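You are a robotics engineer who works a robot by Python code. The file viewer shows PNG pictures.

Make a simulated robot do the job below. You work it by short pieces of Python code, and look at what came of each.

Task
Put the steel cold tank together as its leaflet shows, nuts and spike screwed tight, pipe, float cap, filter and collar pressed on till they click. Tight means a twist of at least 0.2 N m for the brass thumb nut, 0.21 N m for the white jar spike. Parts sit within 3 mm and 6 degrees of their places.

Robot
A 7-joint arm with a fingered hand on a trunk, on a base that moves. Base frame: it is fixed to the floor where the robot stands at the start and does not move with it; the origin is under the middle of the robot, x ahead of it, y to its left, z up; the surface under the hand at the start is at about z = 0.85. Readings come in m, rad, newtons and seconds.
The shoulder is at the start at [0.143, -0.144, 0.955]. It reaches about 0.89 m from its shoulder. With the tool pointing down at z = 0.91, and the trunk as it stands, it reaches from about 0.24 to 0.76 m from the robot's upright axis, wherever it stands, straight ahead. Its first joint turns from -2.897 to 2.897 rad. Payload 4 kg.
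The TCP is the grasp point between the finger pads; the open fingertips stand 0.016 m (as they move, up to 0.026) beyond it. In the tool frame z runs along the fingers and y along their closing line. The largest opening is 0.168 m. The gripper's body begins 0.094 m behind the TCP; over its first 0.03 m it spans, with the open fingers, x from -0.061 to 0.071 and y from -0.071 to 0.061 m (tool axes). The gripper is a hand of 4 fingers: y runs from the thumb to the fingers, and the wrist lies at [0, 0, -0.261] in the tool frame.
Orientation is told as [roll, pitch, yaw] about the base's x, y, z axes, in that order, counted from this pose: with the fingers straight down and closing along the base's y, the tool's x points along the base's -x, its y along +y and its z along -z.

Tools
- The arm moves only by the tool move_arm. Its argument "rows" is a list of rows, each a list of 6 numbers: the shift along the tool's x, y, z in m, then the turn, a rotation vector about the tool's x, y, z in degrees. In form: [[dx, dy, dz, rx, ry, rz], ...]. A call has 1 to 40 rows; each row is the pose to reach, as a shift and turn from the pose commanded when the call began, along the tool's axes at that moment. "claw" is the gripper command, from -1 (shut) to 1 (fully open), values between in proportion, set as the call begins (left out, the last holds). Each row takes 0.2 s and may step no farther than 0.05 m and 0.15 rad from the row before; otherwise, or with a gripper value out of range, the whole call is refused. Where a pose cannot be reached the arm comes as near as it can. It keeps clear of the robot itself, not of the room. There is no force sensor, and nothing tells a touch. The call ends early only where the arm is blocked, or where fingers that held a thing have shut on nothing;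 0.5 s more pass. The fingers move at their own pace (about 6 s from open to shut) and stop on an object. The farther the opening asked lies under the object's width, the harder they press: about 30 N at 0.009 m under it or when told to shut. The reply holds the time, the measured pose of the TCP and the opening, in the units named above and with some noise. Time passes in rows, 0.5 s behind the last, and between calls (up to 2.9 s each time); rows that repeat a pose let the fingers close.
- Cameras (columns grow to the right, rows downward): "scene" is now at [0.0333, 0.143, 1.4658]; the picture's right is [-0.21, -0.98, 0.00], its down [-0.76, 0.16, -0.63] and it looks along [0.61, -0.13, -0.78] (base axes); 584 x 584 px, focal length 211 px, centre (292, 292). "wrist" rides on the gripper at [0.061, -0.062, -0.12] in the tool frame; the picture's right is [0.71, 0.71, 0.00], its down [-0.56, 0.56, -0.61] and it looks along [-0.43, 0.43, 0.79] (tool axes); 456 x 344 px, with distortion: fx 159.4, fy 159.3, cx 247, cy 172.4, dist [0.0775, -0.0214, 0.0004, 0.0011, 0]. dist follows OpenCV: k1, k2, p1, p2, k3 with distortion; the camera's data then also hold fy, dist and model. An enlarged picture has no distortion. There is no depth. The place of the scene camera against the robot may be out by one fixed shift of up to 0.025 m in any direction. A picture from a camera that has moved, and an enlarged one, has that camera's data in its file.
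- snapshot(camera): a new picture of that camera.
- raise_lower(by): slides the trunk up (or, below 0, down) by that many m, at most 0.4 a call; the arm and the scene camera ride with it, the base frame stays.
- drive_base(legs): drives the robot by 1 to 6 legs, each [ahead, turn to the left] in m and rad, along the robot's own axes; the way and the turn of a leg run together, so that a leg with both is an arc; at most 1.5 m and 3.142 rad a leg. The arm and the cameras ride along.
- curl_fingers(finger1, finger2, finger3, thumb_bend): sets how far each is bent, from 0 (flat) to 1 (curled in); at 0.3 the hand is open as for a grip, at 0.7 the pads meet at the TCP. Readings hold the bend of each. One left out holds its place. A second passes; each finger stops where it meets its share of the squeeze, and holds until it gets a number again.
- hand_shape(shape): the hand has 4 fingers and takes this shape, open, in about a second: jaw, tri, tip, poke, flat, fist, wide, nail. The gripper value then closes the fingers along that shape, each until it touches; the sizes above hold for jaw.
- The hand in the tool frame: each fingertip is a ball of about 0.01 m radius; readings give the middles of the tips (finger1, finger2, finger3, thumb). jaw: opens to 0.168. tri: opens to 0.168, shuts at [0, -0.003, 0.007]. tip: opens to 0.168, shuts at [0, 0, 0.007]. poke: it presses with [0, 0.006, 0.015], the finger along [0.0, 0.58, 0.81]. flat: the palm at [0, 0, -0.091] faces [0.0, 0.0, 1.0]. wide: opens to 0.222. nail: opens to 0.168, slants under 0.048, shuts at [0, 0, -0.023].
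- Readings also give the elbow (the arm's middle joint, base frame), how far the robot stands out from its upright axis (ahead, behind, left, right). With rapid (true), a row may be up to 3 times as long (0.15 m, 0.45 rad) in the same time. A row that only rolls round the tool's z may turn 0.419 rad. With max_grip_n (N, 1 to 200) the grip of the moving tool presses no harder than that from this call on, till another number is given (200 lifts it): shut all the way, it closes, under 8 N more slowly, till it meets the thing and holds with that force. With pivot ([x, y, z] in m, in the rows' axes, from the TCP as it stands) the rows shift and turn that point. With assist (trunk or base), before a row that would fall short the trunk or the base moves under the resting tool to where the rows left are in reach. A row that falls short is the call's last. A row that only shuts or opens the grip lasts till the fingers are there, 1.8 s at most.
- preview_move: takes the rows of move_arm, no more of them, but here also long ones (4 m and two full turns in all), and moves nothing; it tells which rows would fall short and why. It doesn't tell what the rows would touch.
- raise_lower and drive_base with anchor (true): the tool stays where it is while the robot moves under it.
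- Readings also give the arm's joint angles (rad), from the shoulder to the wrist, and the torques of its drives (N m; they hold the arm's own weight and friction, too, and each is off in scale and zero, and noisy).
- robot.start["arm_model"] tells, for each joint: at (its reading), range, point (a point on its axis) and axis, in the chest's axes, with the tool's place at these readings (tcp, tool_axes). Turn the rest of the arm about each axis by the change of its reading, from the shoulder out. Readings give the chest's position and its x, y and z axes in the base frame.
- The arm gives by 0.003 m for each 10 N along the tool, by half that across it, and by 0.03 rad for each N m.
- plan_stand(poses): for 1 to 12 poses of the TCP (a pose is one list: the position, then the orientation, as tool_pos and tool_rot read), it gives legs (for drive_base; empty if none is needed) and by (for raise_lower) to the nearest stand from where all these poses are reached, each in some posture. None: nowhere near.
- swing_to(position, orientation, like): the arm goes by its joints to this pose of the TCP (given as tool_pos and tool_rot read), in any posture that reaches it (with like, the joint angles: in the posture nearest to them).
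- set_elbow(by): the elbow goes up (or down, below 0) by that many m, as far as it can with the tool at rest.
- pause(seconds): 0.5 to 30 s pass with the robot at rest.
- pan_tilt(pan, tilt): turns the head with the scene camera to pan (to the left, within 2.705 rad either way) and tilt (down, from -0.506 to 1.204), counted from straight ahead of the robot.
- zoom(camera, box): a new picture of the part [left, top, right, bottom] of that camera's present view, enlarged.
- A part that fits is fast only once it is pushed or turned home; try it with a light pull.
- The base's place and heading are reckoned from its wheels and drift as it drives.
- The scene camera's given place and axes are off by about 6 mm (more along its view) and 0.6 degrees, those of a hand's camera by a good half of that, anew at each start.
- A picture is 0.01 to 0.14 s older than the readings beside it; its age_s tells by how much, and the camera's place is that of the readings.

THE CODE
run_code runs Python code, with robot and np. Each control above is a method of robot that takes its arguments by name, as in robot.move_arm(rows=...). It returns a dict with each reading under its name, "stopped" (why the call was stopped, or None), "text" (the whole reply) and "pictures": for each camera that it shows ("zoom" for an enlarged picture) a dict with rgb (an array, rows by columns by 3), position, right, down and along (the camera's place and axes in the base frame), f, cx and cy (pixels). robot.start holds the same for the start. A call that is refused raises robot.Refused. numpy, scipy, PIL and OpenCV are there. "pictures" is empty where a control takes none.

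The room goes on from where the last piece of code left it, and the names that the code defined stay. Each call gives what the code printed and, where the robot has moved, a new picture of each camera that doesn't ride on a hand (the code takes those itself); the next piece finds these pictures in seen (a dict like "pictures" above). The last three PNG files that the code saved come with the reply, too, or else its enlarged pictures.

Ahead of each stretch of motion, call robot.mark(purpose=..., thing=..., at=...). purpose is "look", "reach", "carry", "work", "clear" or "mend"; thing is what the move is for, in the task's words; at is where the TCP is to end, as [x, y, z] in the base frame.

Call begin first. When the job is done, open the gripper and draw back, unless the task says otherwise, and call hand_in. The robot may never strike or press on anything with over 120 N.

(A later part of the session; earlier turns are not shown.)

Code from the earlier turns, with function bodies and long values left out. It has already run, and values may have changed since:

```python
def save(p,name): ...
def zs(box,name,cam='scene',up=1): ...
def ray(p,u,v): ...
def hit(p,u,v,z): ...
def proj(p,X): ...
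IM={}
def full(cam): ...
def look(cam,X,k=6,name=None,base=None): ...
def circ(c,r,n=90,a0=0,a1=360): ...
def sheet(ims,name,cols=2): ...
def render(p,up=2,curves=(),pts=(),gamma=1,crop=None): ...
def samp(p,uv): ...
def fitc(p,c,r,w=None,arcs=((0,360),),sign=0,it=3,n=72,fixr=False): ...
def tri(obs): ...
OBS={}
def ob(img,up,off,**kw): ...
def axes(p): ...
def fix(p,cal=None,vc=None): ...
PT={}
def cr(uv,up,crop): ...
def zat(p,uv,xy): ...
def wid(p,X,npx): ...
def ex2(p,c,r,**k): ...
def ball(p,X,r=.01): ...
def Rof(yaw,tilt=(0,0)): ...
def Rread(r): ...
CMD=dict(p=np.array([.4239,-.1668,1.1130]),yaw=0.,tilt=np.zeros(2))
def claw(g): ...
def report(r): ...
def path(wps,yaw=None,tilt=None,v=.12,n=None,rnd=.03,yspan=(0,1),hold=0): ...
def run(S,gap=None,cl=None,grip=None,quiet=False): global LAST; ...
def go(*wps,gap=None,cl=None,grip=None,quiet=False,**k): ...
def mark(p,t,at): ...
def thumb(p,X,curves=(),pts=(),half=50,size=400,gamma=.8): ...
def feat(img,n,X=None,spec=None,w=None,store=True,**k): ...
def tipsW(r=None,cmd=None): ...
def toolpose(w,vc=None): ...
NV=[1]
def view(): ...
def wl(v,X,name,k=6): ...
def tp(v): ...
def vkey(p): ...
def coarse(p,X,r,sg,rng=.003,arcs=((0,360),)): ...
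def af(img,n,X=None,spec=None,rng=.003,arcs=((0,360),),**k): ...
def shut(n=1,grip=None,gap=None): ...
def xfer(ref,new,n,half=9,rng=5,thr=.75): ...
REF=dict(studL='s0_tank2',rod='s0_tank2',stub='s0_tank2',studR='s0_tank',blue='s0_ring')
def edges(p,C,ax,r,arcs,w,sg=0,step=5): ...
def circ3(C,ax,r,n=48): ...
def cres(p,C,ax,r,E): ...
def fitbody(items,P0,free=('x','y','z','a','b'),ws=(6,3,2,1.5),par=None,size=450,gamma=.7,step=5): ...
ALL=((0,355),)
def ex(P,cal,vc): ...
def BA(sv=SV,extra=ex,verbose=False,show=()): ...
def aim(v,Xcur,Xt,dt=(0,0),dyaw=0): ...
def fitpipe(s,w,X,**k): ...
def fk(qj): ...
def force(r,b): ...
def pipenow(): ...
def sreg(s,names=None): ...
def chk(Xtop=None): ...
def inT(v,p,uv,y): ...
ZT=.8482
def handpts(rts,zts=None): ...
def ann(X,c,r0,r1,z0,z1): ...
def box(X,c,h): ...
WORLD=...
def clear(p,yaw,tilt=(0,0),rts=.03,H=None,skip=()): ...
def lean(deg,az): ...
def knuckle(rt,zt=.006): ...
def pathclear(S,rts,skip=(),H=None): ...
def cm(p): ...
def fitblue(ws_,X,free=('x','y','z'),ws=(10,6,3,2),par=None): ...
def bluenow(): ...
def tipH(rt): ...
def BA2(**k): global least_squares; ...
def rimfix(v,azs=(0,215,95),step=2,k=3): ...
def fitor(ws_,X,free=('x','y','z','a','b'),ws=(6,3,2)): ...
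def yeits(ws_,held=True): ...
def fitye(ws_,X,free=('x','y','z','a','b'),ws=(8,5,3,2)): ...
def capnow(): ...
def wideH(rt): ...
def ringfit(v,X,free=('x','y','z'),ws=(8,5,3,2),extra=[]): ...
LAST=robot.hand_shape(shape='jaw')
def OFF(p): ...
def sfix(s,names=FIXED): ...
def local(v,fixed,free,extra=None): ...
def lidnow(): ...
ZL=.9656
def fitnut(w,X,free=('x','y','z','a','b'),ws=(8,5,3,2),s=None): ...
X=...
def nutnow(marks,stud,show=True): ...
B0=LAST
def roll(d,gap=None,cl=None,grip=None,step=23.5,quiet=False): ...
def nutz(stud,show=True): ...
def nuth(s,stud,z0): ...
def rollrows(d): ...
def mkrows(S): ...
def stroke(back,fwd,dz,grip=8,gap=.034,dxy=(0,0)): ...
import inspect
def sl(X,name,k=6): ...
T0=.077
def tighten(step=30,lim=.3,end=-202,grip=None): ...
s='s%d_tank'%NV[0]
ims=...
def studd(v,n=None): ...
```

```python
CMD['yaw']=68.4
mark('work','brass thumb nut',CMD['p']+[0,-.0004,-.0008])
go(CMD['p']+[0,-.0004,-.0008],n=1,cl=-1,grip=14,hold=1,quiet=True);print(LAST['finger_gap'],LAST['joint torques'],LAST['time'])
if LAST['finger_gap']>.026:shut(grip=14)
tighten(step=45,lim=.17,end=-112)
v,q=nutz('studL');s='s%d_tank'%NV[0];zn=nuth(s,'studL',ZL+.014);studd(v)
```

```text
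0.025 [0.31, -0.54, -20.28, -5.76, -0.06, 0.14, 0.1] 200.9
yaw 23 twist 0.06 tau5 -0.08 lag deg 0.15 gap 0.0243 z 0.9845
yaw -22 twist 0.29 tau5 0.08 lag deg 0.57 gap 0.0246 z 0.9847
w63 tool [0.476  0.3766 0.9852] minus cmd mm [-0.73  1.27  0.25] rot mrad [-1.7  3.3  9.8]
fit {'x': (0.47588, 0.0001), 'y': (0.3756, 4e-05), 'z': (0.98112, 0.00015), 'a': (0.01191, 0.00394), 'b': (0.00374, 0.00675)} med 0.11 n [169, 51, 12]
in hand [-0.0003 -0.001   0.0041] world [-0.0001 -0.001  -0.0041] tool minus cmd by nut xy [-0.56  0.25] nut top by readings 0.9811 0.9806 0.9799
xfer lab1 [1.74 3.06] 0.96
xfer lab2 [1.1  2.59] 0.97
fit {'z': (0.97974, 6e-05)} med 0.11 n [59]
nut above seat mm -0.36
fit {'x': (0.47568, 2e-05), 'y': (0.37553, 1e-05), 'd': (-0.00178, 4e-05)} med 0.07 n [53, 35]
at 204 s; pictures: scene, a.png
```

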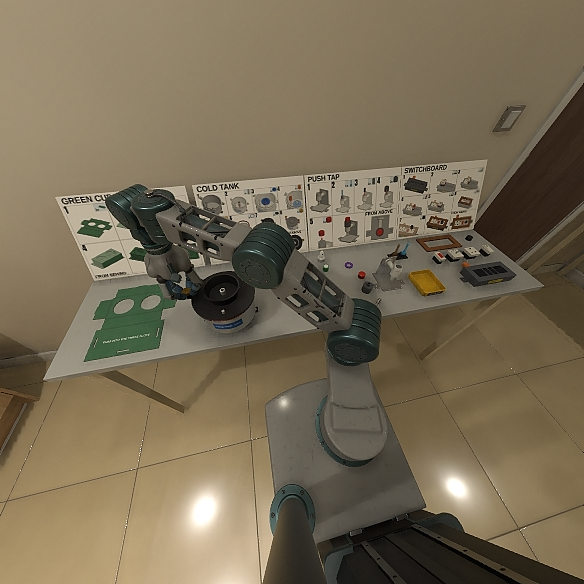

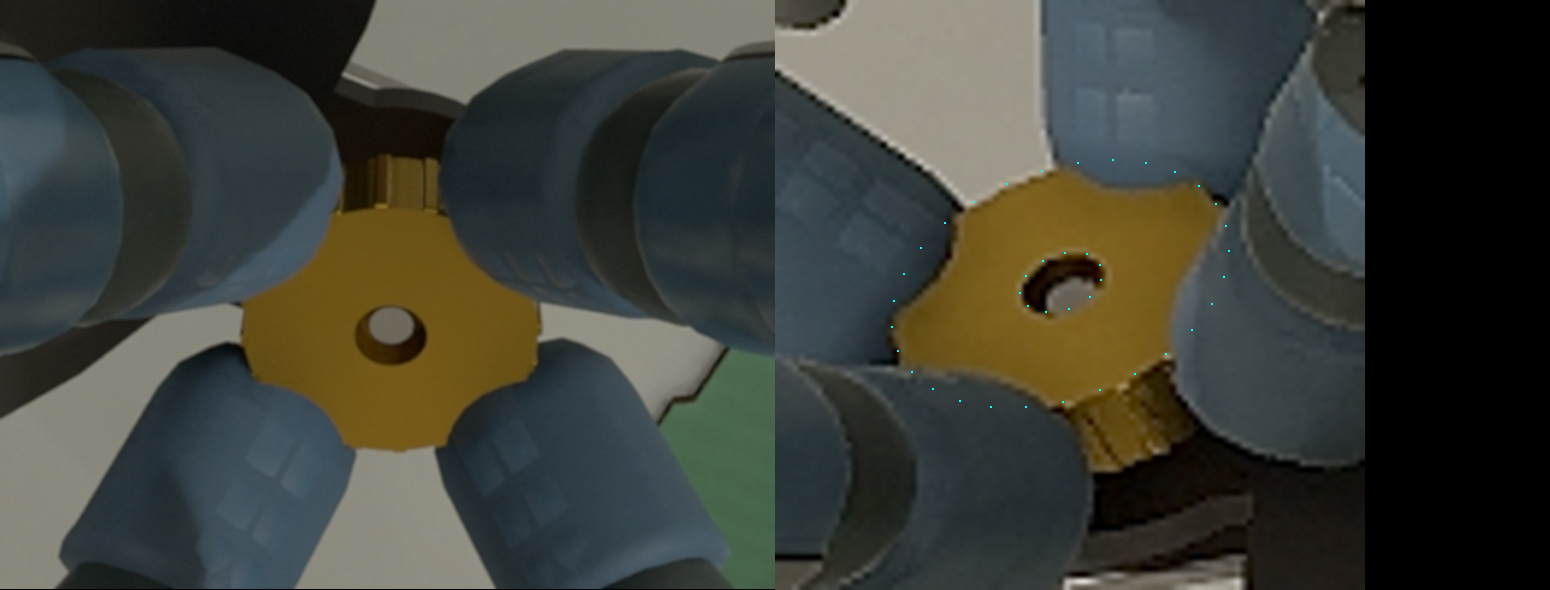

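```python
print(LAST['fingertips'],LAST['chest position'],LAST['joint torques']);force(LAST,B0)
print({k:(REF[k],np.round(PT[k],4)) for k in REF})
s='s%d_tank'%NV[0]
for n in REF:
    xfer(REF[n],s,n);OBS.pop((s,n),None)
p=fix(s);cv=[circ(PT['studR'],.003,12),circ(PT['lst'],.0049,16),circ(PT['vnt'],.004,12)]
sheet([render(p,1.6,cv,gamma=.6),render(fix('s50_tank'),1.6,cv,gamma=.6)],'a.png')
```

```text
[[0.0208, -0.0001, 0.0065], [0.0003, 0.0192, 0.0053], [-0.0202, -0.0003, 0.0055], [0.0002, -0.0197, 0.0062]] [0.0003, 0.0003, 1.038] [0.14, 0.14, -21.81, -6.16, 0.08, -0.2, 0.37]
  force by the hand N [1.  0.1 4.1] twist 0.32
{'studL': ('s0_tank2', array([0.476 , 0.3746, 0.9777])), 'rod': ('s0_tank2', array([0.4561, 0.3257, 0.9397])), 'stub': ('s0_tank2', array([0.4564, 0.2687, 0.8824])), 'studR': ('s0_tank', array([0.4763, 0.1631, 0.9777])), 'blue': ('s0_ring', array([0.4215, 0.1453, 0.8649])), 'lab1': ('s5_hand', array([0.3796, 0.3028, 0.905 ])), 'lab2': ('s5_hand', array([0.3825, 0.2367, 0.905 ])), 'foot': ('s5_hand', array([0.4565, 0.182 , 0.853 ])), 'plate': ('s5_hand', array([0.4677, 0.1547, 0.953 ]))}
xfer studL [-0.72 -2.54] 0.55
xfer rod [-0.62  4.61] 0.14
xfer stub [-4.61  0.47] 0.38
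xfer lab1 [1.74 3.06] 0.96
xfer lab2 [1.1  2.59] 0.97
at 204 s; pictures: a.png
```

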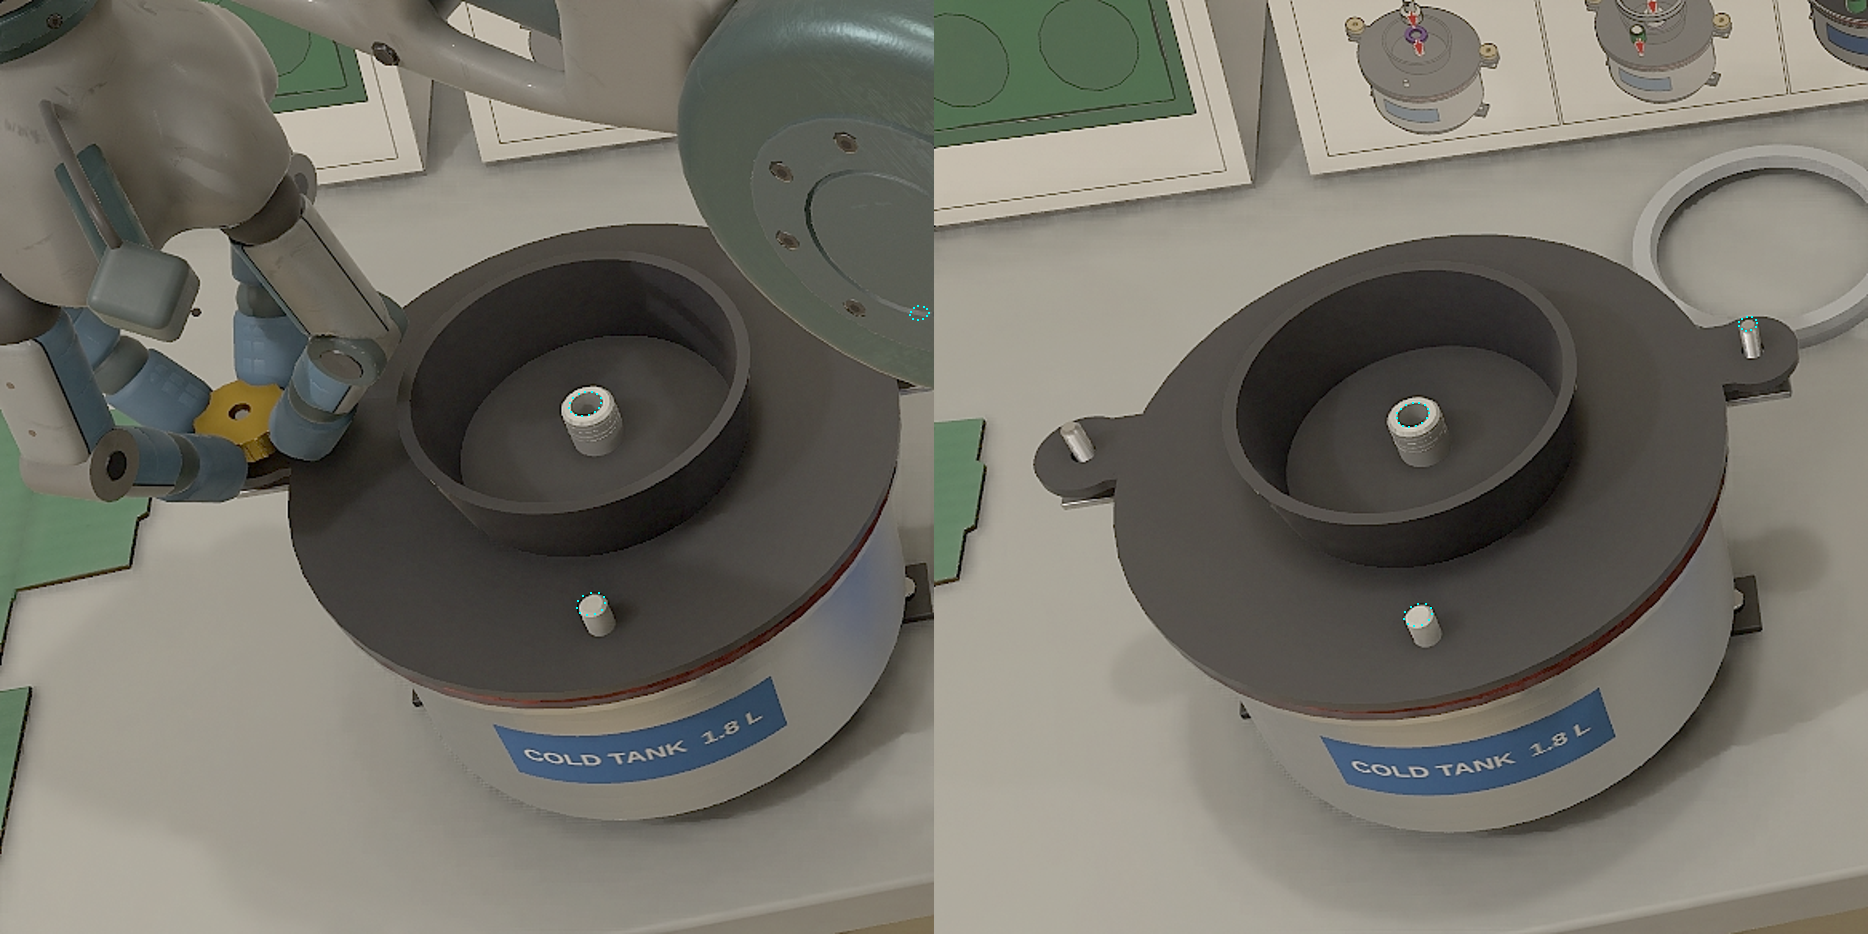

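```python
mark('work','brass thumb nut',CMD['p'])
r=roll(-20,step=5,cl=-1,grip=20);print('twist',r['joint torques'][6]-T0,np.degrees(r['tool_rot'][2])-CMD['yaw'])
v,q=nutz('studL');studd(v)
```

```text
stopped: None | t 205.3 pos [0.4764, 0.3767, 0.9843] rot [-0.001, -0.003, -0.718] err mm [-0.3  1.3 -0.6] gap 0.0253
  tips [[0.0208, -0.0001, 0.0065], [0.0003, 0.0192, 0.0053], [-0.0202, -0.0003, 0.0055], [-0.0011, -0.0214, 0.0065]] bend [0.66, 0.66, 0.65, 0.64]
  q [0.204, -1.269, 0.717, 0.862, 0.305, 1.566, -0.094] tau [0.27, 0.05, -21.26, -5.74, 0.19, 0.27, 0.37] chest [0.0005, 0.0005, 1.038]
twist 0.293 0.461630309606889
w64 tool [0.4784 0.3779 0.9841] minus cmd mm [ 1.74  2.52 -0.87] rot mrad [-3.2 -2.   8.1]
fit {'x': (0.47749, 0.0001), 'y': (0.37622, 1e-05), 'z': (0.97998, 0.00014), 'a': (0.0097, 0.00358), 'b': (0.00446, 0.00705)} med 0.11 n [168, 53, 12]
in hand [-0.0004 -0.0019  0.0041] world [-0.0009 -0.0016 -0.0041] tool minus cmd by nut xy [0.29 0.87] nut top by readings 0.98 0.9802 0.9799
xfer lab1 [1.86 3.1 ] 0.97
xfer lab2 [1.28 3.08] 0.97
fit {'x': (0.47728, 2e-05), 'y': (0.37622, 1e-05), 'd': (-0.00178, 4e-05)} med 0.07 n [53, 35]
at 205 s; pictures: scene, a.png
```

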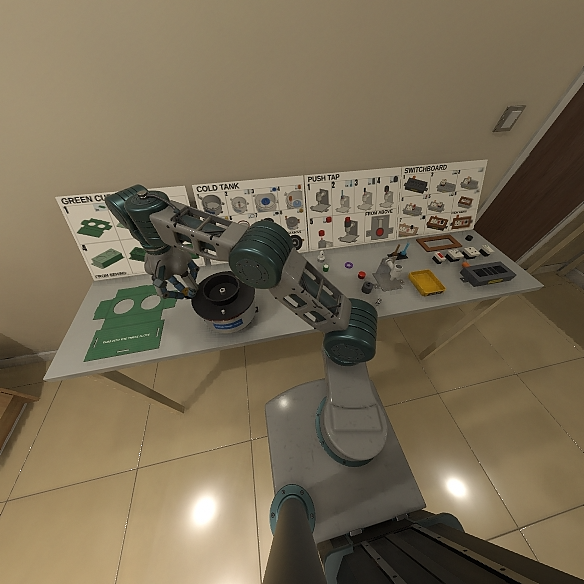

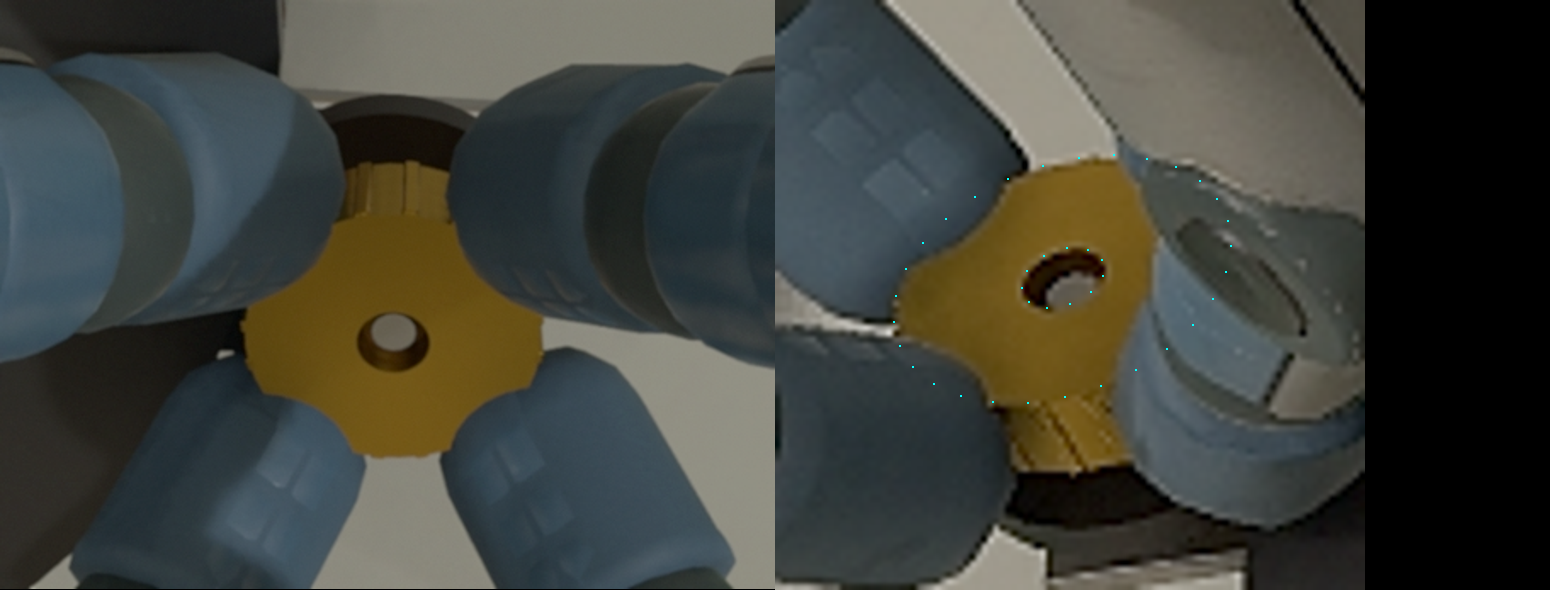

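```python
s=sl([.62,-.11,.87],'small');sreg_ok=None
p=fix(s);cv=[circ(PT['nutB'],.0033,12),circ(PT['green'],.009,20),circ(PT['purple'],.009,20),circ([.652,-.117,.905],.003,10)]
sheet([render(p,1.6,cv,gamma=.8),render(fix('s0_small'),1.6,cv,gamma=.8)],'a.png')
NB=PT['nutB']
for y in (-20,-10,0,20,56,70):
    print(y,clear(np.r_[NB[:2],.867],y,rts=.03))
S=path([np.r_[CMD['p'][:2],1.045],[.58,.03,1.03],cm(np.r_[NB[:2],.93]),cm(np.r_[NB[:2],.897])],yaw=-10,v=.15,yspan=(.2,.8),rnd=.04);print(len(S),pathclear(S,.027),pathclear(S[3:],.027),robot.preview_move(rows=mkrows(S))['text'])
print([clear(s[:3],s[3],rts=.027) for s in S])
```

```text
-20 (0.0015, 'green', 'd3')
-10 (0.0006, 'green', 'd3')
0 (0.0027, 'green', 'd3')
20 (0.0001, 'spike', 'k3')
56 (0.0072, 'green', 'd0')
70 (0.0015, 'green', 'd0')
19 ((0.0049, 'lid', 'd3'), 0) ((0.0117, 'lid', 'd3'), 0) every row is in reach
fingertips at the last pose, as now bent (base frame): [[0.588, -0.052, 0.892], [0.611, -0.037, 0.891], [0.628, -0.059, 0.891], [0.604, -0.076, 0.892]]
[(0.0127, 'lid', 'd3'), (0.0233, 'lid', 'd3'), (0.0306, 'lid', 'd3'), (0.0305, 'lid', 'd3'), (0.0315, 'lid', 'd3'), (0.0285, 'lid', 'd0'), (0.0273, 'lid', 'd3'), (0.027, 'lid', 'd0'), (0.052, 'lid', 'd0'), (0.0625, 'studR', 'd0'), (0.0897, 'studR', 'd0'), (0.1213, 'earR', 'd0'), (0.1424, 'studR', 'k0'), (0.1121, 'spike', 'd3'), (0.082, 'spike', 'd3'), (0.058, 'spike', 'd3'), (0.0424, 'green', 'd3'), (0.0281, 'green', 'd3'), (0.0204, 'green', 'd3')]
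at 205 s; pictures: scene, a.png
```

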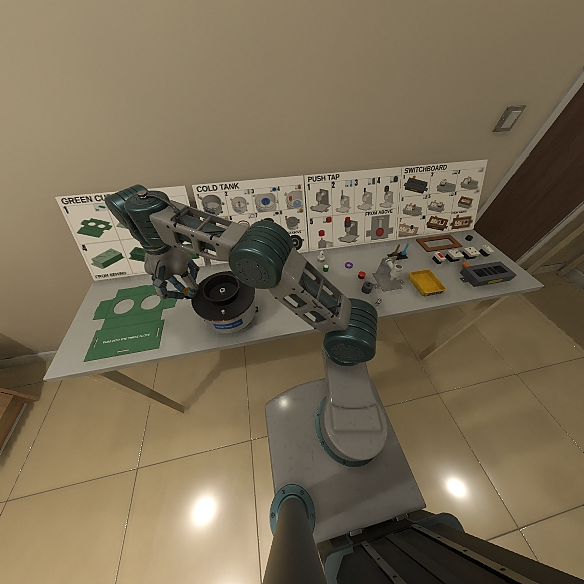

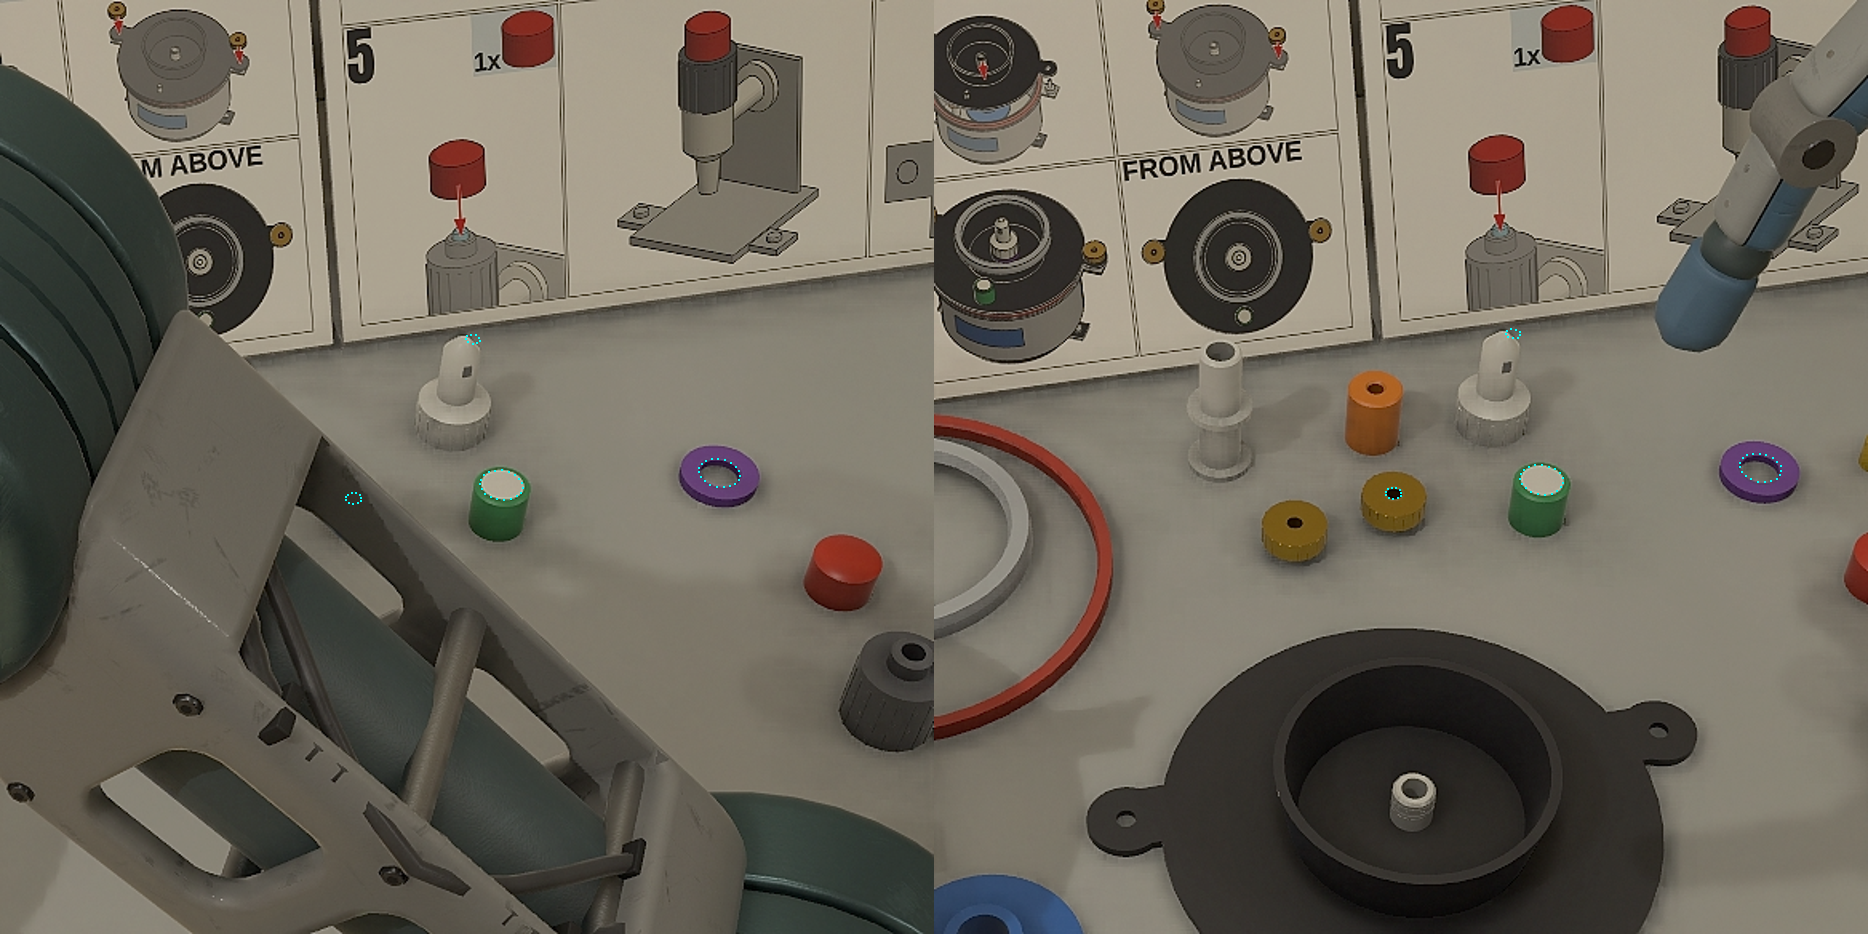

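```python
SP=np.array([.654,-.111,.869])
L=[k for k in IM if 'spike' in k or 'small' in k];print(L)
ims=[]
for k in L:
    p=fix(k);px=np.linalg.norm(SP-p['position'])/p['f']
    try:ims.append(thumb(p,SP+[0,0,.008],[circ(SP,.016,30),circ(np.r_[SP[:2],.8487],.016,30),circ(np.r_[SP[:2],.905],.001,6)],half=int(.04/px),size=600,gamma=1.3))
    except Exception as e:print(k,e)
sheet(ims,'a.png',3)
```

```text
['s0_small', 'w0_small', 's2_small', 'w17_spike', 's64_small']
at 205 s; pictures: a.png
```

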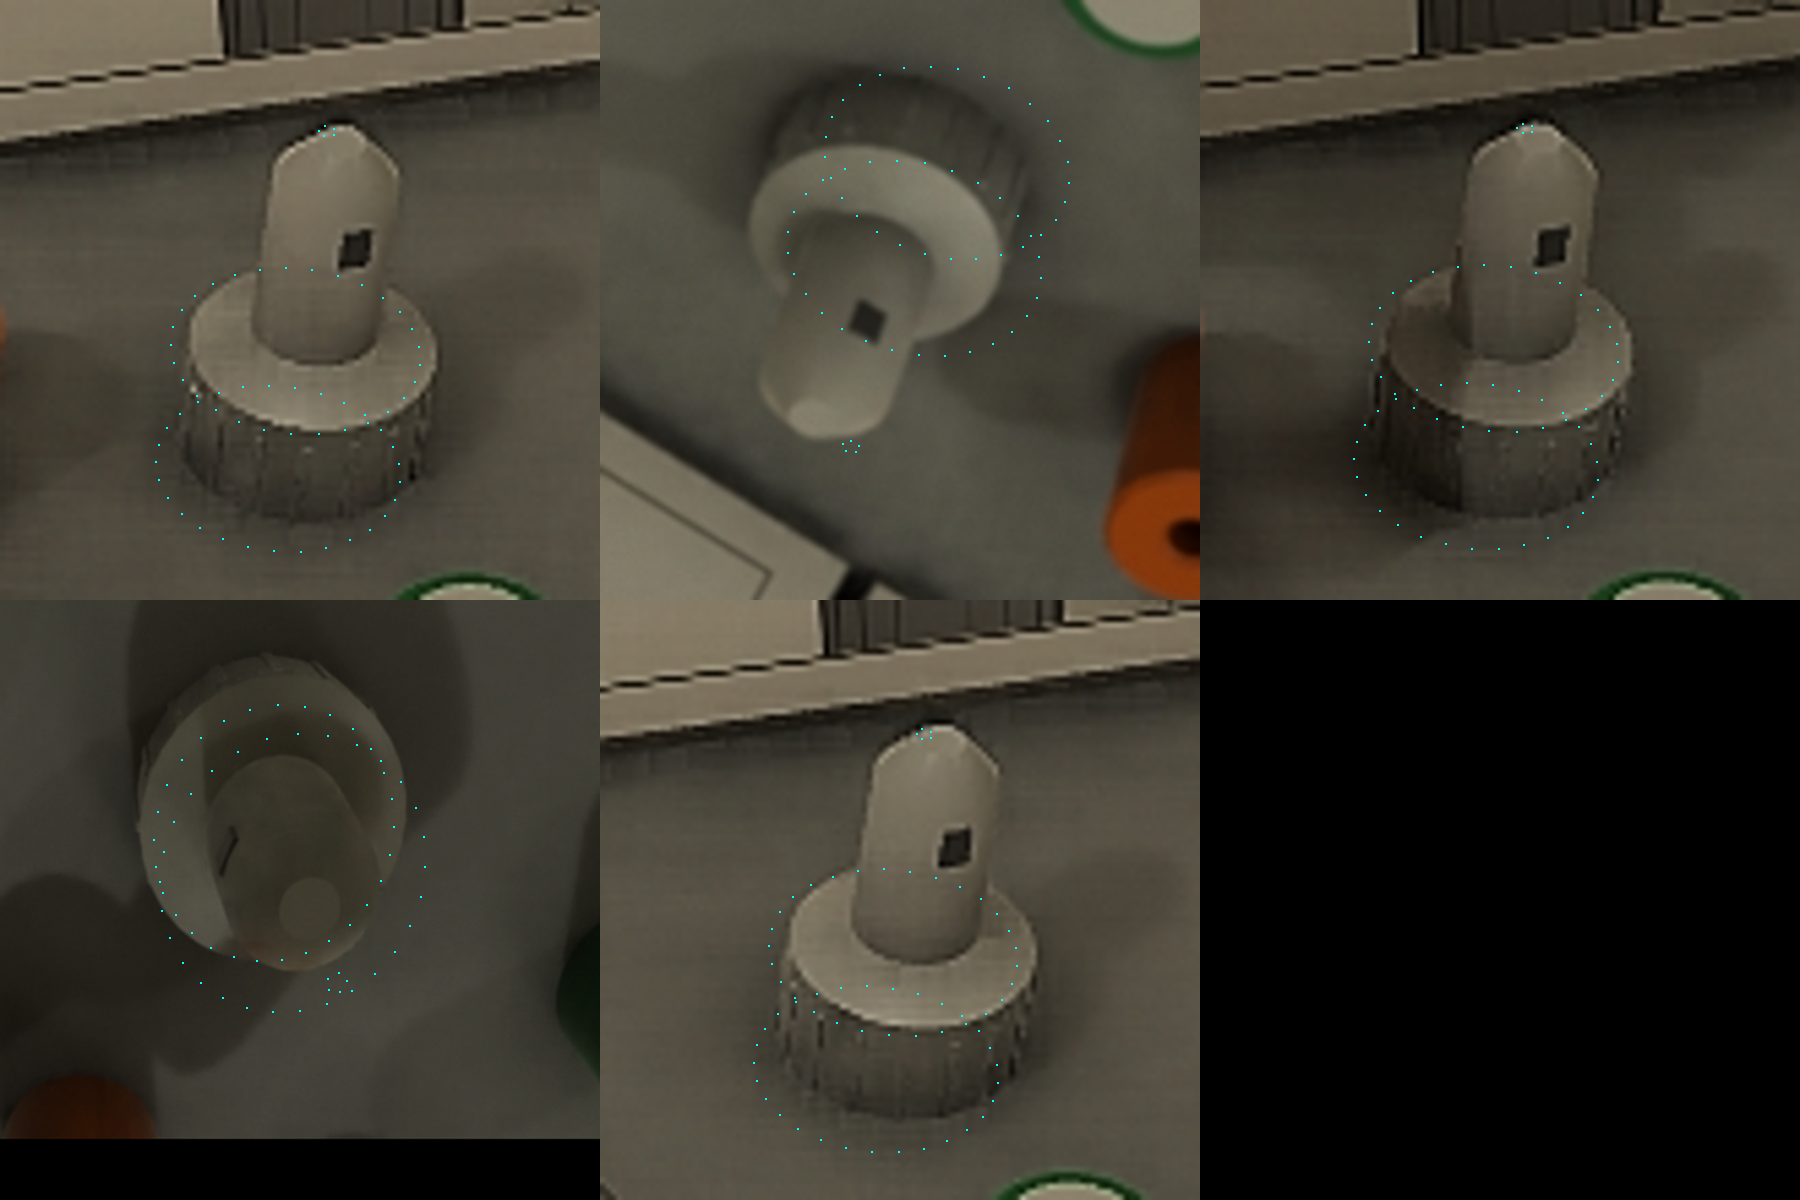

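```python
its=[('s0_small',0,'r',((-120,120),),0),('w0_small',0,'r',((-120,120),),0),('w17_spike',0,'r',((-120,120),),0),('s0_small','h','r',((-60,60),),0),('w0_small','h','r',((-60,60),),0)]
q,im=fitbody(its,[.6577,-.1140,.8655],free=('x','y','z','r','h'),par=dict(r=.016,h=-.0168,t=.038,rt=.003,c=.004,rs=.0083),ws=(8,5,3,2))
its+=[('w17_spike','t','rt',ALL,0),('s0_small','c','rs',((-70,70),),0),('w0_small','c','rs',((-70,70),),0),('w0_small','t','rt',ALL,0)]
q,im=fitbody(its,q['P'],free=('x','y','z','r','h','t','rt','c','rs'),par={k:q[k] for k in ('r','h','t','rt','c','rs')},ws=(6,4,3,2,1.5),size=600,gamma=.9)
SPK={k:q[k] for k in ('r','h','t','rt','c','rs')};SP=q['P'].copy()
sheet(im,'a.png',3)
```

```text
fit {'x': (0.6585, 3e-05), 'y': (-0.11487, 3e-05), 'z': (0.86519, 6e-05), 'r': (0.01602, 2e-05), 'h': (-0.01613, 0.00011)} med 0.17 n [49, 49, 46, 25, 16]
fit {'x': (0.65852, 3e-05), 'y': (-0.11488, 3e-05), 'z': (0.86518, 6e-05), 'r': (0.01602, 2e-05), 'h': (-0.01612, 0.00012), 't': (0.04096, 0.00013), 'rt': (0.00369, 4e-05), 'c': (0.00406, 0.00024), 'rs': (0.00848, 0.00018)} med 0.17 n [48, 49, 45, 24, 16, 21, 29, 25, 29]
at 205 s; pictures: a.png
```

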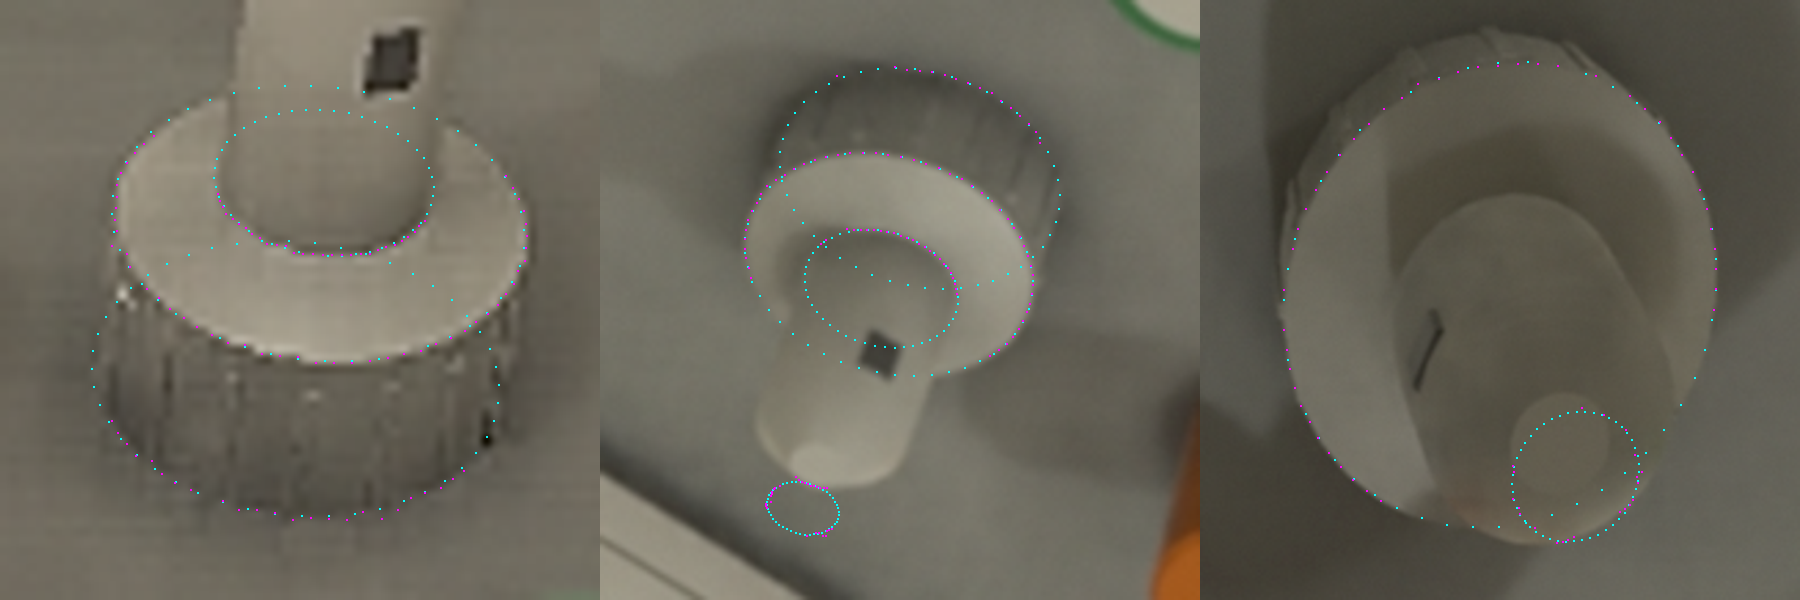

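```python
q,im=fitbody(its,SP,free=('x','y','z','r','h','t','rt','c','rs'),par={**SPK,'t':.0352,'rt':.003},ws=(4,3,2,1.5),size=600,gamma=.9)
SPK={k:q[k] for k in SPK};SP=q['P'].copy()
WORLD['spike']=lambda X:np.minimum(ann(X,SP[:2],0,.0165,ZT,.868),ann(X,SP[:2],0,.0085,ZT,.901))
WORLD['nutL']=lambda X:ann(X,PT['studL'][:2],0,.014,ZL,.9801)
print([(y,clear(np.r_[NB[:2],.867],y,rts=.03)) for y in (45,50,56,60)])
mark('clear','brass thumb nut',np.r_[CMD['p'][:2],1.04])
run(np.r_[CMD['p'],CMD['yaw'],CMD['tilt']][None],gap=.036,quiet=True);print(LAST['finger_gap'],LAST['joint torques'],np.degrees(LAST['tool_rot'][2])-CMD['yaw'])
assert LAST['finger_gap']>.031
S=path([np.r_[CMD['p'][:2],1.05],[.59,0.0,1.03],cm(np.r_[NB[:2],.93]),cm(np.r_[NB[:2],.895])],yaw=52,v=.15,yspan=(.15,.9),rnd=.04);print(len(S),pathclear(S,.028,skip=('nutL',)),pathclear(S[:4],.028))
mark('reach','brass thumb nut',np.r_[NB[:2],.867])
run(S)
v=view();ims=[af(wl(v,PT[n],n),n,fixr=True) for n in ('nutB','green')];t,R=tp(v)
X=hit(fix(v+'_nutB'),OBS[(v+'_nutB','nutB')],NB[2]);print(X,NB)
sheet(ims+[render(fix(v),1.5)]+im[2:],'a.png',4)
```

```text
fit {'x': (0.65854, 2e-05), 'y': (-0.11487, 2e-05), 'z': (0.86517, 6e-05), 'r': (0.01602, 2e-05), 'h': (-0.01612, 0.00012), 't': (0.03416, 8e-05), 'rt': (0.003, 1e-05), 'c': (0.00405, 0.00024), 'rs': (0.00849, 0.00018)} med 0.15 n [48, 49, 45, 24, 16, 67, 29, 25, 65]
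[(45, (-0.0009, 'spike', 'p3')), (50, (0.001, 'spike', 'k3')), (56, (0.0026, 'spike', 'k3')), (60, (0.0051, 'green', 'd0'))]
0.0372 [0.68, -0.27, -19.43, -5.49, -0.18, 0.1, 0.06] -0.22591904455010337
20 ((0.0048, 'lid', 'd3'), 0) ((0.0025, 'nutL', 'd3'), 0)
stopped: None | t 211.4 pos [0.6097, -0.0553, 0.8947] rot [0.004, 0.001, 0.904] err mm [-0.3  0.6 -1.3] gap 0.0373
  tips [[0.0276, -0.0005, 0.0055], [-0.0007, 0.0273, 0.0062], [-0.0268, 0.0001, 0.0053], [-0.0008, -0.0279, 0.0068]] bend [0.62, 0.62, 0.62, 0.61]
  q [0.625, -0.724, 0.45, 1.604, -0.002, 1.091, -2.372] tau [1.24, -0.34, -16.47, -5.16, -0.06, 0.0, 0.08] chest [-0.0004, 0.0001, 1.0363]
  coarse [1.9 0.6] w65_nutB nutB shift mm [-0.07 -0.05] r 3.3 e 0.09
  coarse [1.9 1. ] w65_green green shift mm [0.02 0.04] r 9.0 e 0.26
w65 tool [ 0.6099 -0.0547  0.8942] minus cmd mm [-0.16  1.15 -1.75] rot mrad [ 0.1  3.  -4.8]
Traceback (most recent call last):
  File "code105", line 13, in <module>
    X=hit(fix(v+'_nutB'),OBS[(v+'_nutB','nutB')],NB[2]);print(X,NB)
TypeError: hit() missing 1 required positional argument: 'z'
at 211 s; pictures: scene, 541_zoom.png, 542_zoom.png
```

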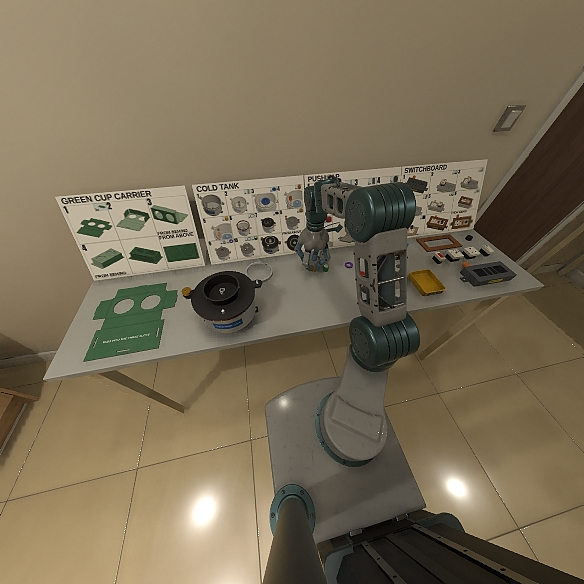

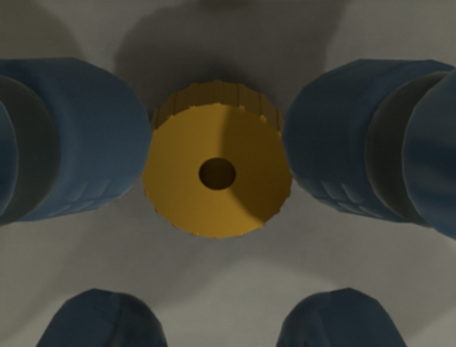

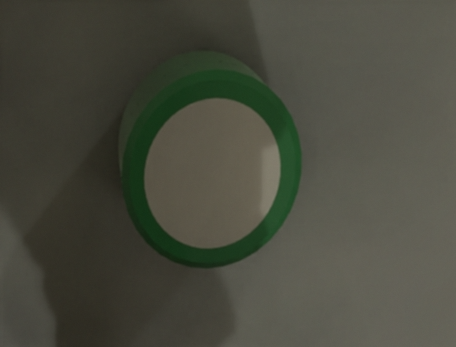

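```python
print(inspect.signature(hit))
sreg(v);t,R=tp(v)
c=aim(v,t,np.r_[NB[:2],.8664]);print(c,cm(np.r_[NB[:2],.8664]))
c[:2]=(c[:2]+cm(NB)[:2])/2;c[2]=.8672
S=path([c],yaw=61,v=.04,yspan=(0,.5));print(pathclear(S,.028))
mark('reach','brass thumb nut',np.r_[NB[:2],.8664])
run(S);shut(grip=12)
v=view();t,R=tp(v);w=wl(v,CMD['p']-[0,0,.01],'nut');q,im=fitnut(w,np.r_[t[:2],t[2]-.003],ws=(14,8,5,3,2));inh=R.T@(q['P']-t);print(inh)
sheet(im+[render(fix(v),1.3)],'a.png')
```

```text
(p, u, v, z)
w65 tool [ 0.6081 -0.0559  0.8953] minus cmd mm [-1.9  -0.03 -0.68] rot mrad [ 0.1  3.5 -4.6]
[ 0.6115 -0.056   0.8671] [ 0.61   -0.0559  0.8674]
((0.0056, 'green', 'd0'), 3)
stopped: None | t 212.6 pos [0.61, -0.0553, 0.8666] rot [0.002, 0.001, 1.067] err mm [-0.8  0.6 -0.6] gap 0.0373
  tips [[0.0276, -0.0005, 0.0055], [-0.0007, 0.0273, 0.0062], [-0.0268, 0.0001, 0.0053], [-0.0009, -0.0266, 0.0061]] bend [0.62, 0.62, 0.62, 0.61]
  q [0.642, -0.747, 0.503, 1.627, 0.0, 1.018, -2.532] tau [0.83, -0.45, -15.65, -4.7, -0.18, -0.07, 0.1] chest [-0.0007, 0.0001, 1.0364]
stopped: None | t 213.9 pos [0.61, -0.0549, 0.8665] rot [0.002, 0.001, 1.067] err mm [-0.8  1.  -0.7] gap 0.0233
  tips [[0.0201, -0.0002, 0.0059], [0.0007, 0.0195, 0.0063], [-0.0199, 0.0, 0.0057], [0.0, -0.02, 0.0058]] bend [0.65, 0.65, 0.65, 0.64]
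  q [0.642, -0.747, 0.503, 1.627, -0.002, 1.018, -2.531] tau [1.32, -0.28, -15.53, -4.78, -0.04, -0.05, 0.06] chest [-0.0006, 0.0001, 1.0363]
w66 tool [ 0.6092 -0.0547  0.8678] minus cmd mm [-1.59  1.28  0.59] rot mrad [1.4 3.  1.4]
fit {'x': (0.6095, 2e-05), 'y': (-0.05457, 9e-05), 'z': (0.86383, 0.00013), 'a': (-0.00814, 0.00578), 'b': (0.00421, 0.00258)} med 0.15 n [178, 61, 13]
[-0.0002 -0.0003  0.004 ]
at 214 s; pictures: scene, a.png
```

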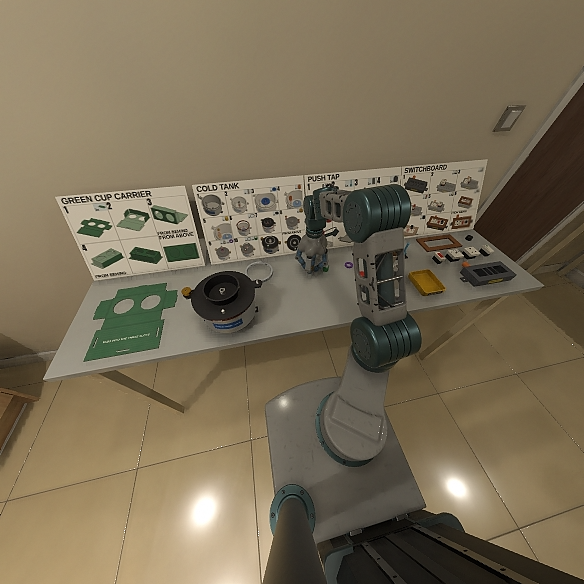

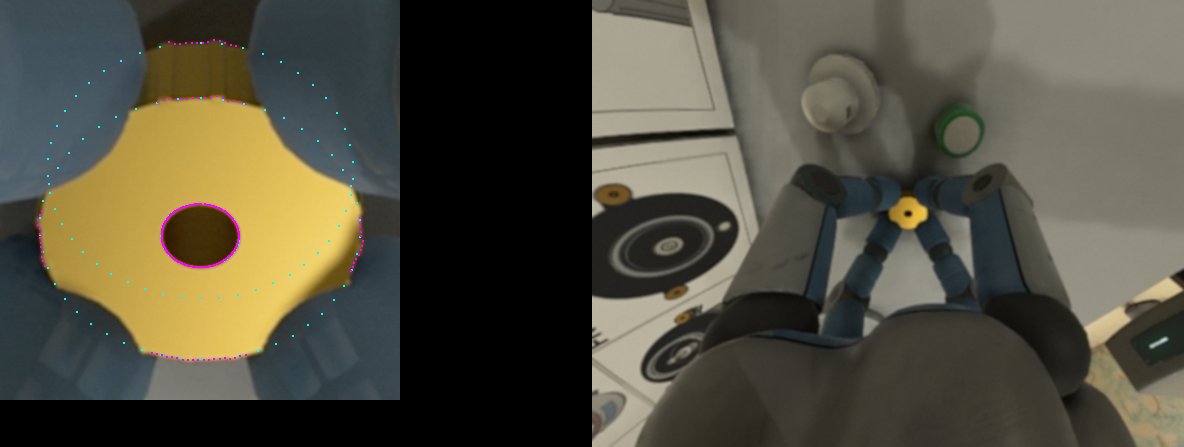

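```python
SR=PT['studR']
S=path([np.r_[CMD['p'][:2],.94],[.56,.05,1.03],cm(np.r_[SR[:2],1.0215])],yaw=116,v=.14,yspan=(.35,1),rnd=.04);print(len(S),pathclear(S,.02));pv=robot.preview_move(rows=mkrows(S))['text'];print(pv)
assert pv.startswith('every')
mark('carry','brass thumb nut',np.r_[SR[:2],.987])
run(S);B0=LAST
v=view();ims=[af(wl(v,PT[n],n,3 if n=='collar' else 6),n,fixr=True,**({'spec':(.0559,-1)} if n=='collar' else {})) for n in ('studR',)]
t,R=tp(v);w=wl(v,CMD['p']-[0,0,.012],'nut');q,im=fitnut(w,t+R@inh);print(R.T@(q['P']-t))
X=hit(fix(v+'_studR'),*OBS[(v+'_studR','studR')],SR[2]);print('stud seen',X,'nut-stud',q['P']-X)
s=sl([.46,.22,.97],'tank');sfix(s,['lab1','lab2'])
sheet(ims+im+[render(fix(v),1.3),render(IM[v+'_studR'],1.3),render(fix(s),1,gamma=.7)],'a.png',3)
```

```text
14 ((0.0102, 'spike', 'k3'), 0)
every row is in reach
fingertips at the last pose, as now bent (base frame): [[0.484, 0.146, 1.016], [0.457, 0.155, 1.016], [0.466, 0.182, 1.016], [0.493, 0.173, 1.016]]
stopped: None | t 217.2 pos [0.4759, 0.1631, 1.0207] rot [-0.003, -0.003, 2.022] err mm [-0.8 -0.1 -1.8] gap 0.0233
  tips [[0.0201, -0.0002, 0.0059], [0.0007, 0.0195, 0.0063], [-0.0199, 0.0, 0.0057], [0.0, -0.02, 0.0058]] bend [0.65, 0.65, 0.65, 0.64]
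  q [0.379, -1.087, 0.075, 1.665, -0.01, 1.4, -2.873] tau [1.05, -0.14, -11.11, -5.98, -0.2, 0.01, 0.08] chest [-0.0002, 0.0, 1.0363]
  coarse [-1.2  0.8] w67_studR studR shift mm [ 0.07 -0.03] r 2.0 e 0.28
w67 tool [0.4742 0.1631 1.0216] minus cmd mm [-2.45 -0.1  -0.93] rot mrad [ 4.6 -0.7 -3.8]
fit {'x': (0.47428, 0.0001), 'y': (0.16343, 4e-05), 'z': (1.01746, 0.00016), 'a': (-0.0042, 0.00315), 'b': (-0.01136, 0.00573)} med 0.1 n [178, 61, 13]
[-0.0003 -0.0002  0.0041]
stud seen [0.4752 0.1638 0.9777] nut-stud [-0.0009 -0.0004  0.0397]
xfer lab1 [0.75 2.38] 0.99
xfer lab2 [0.4  2.39] 0.98
at 217 s; pictures: scene, a.png
```

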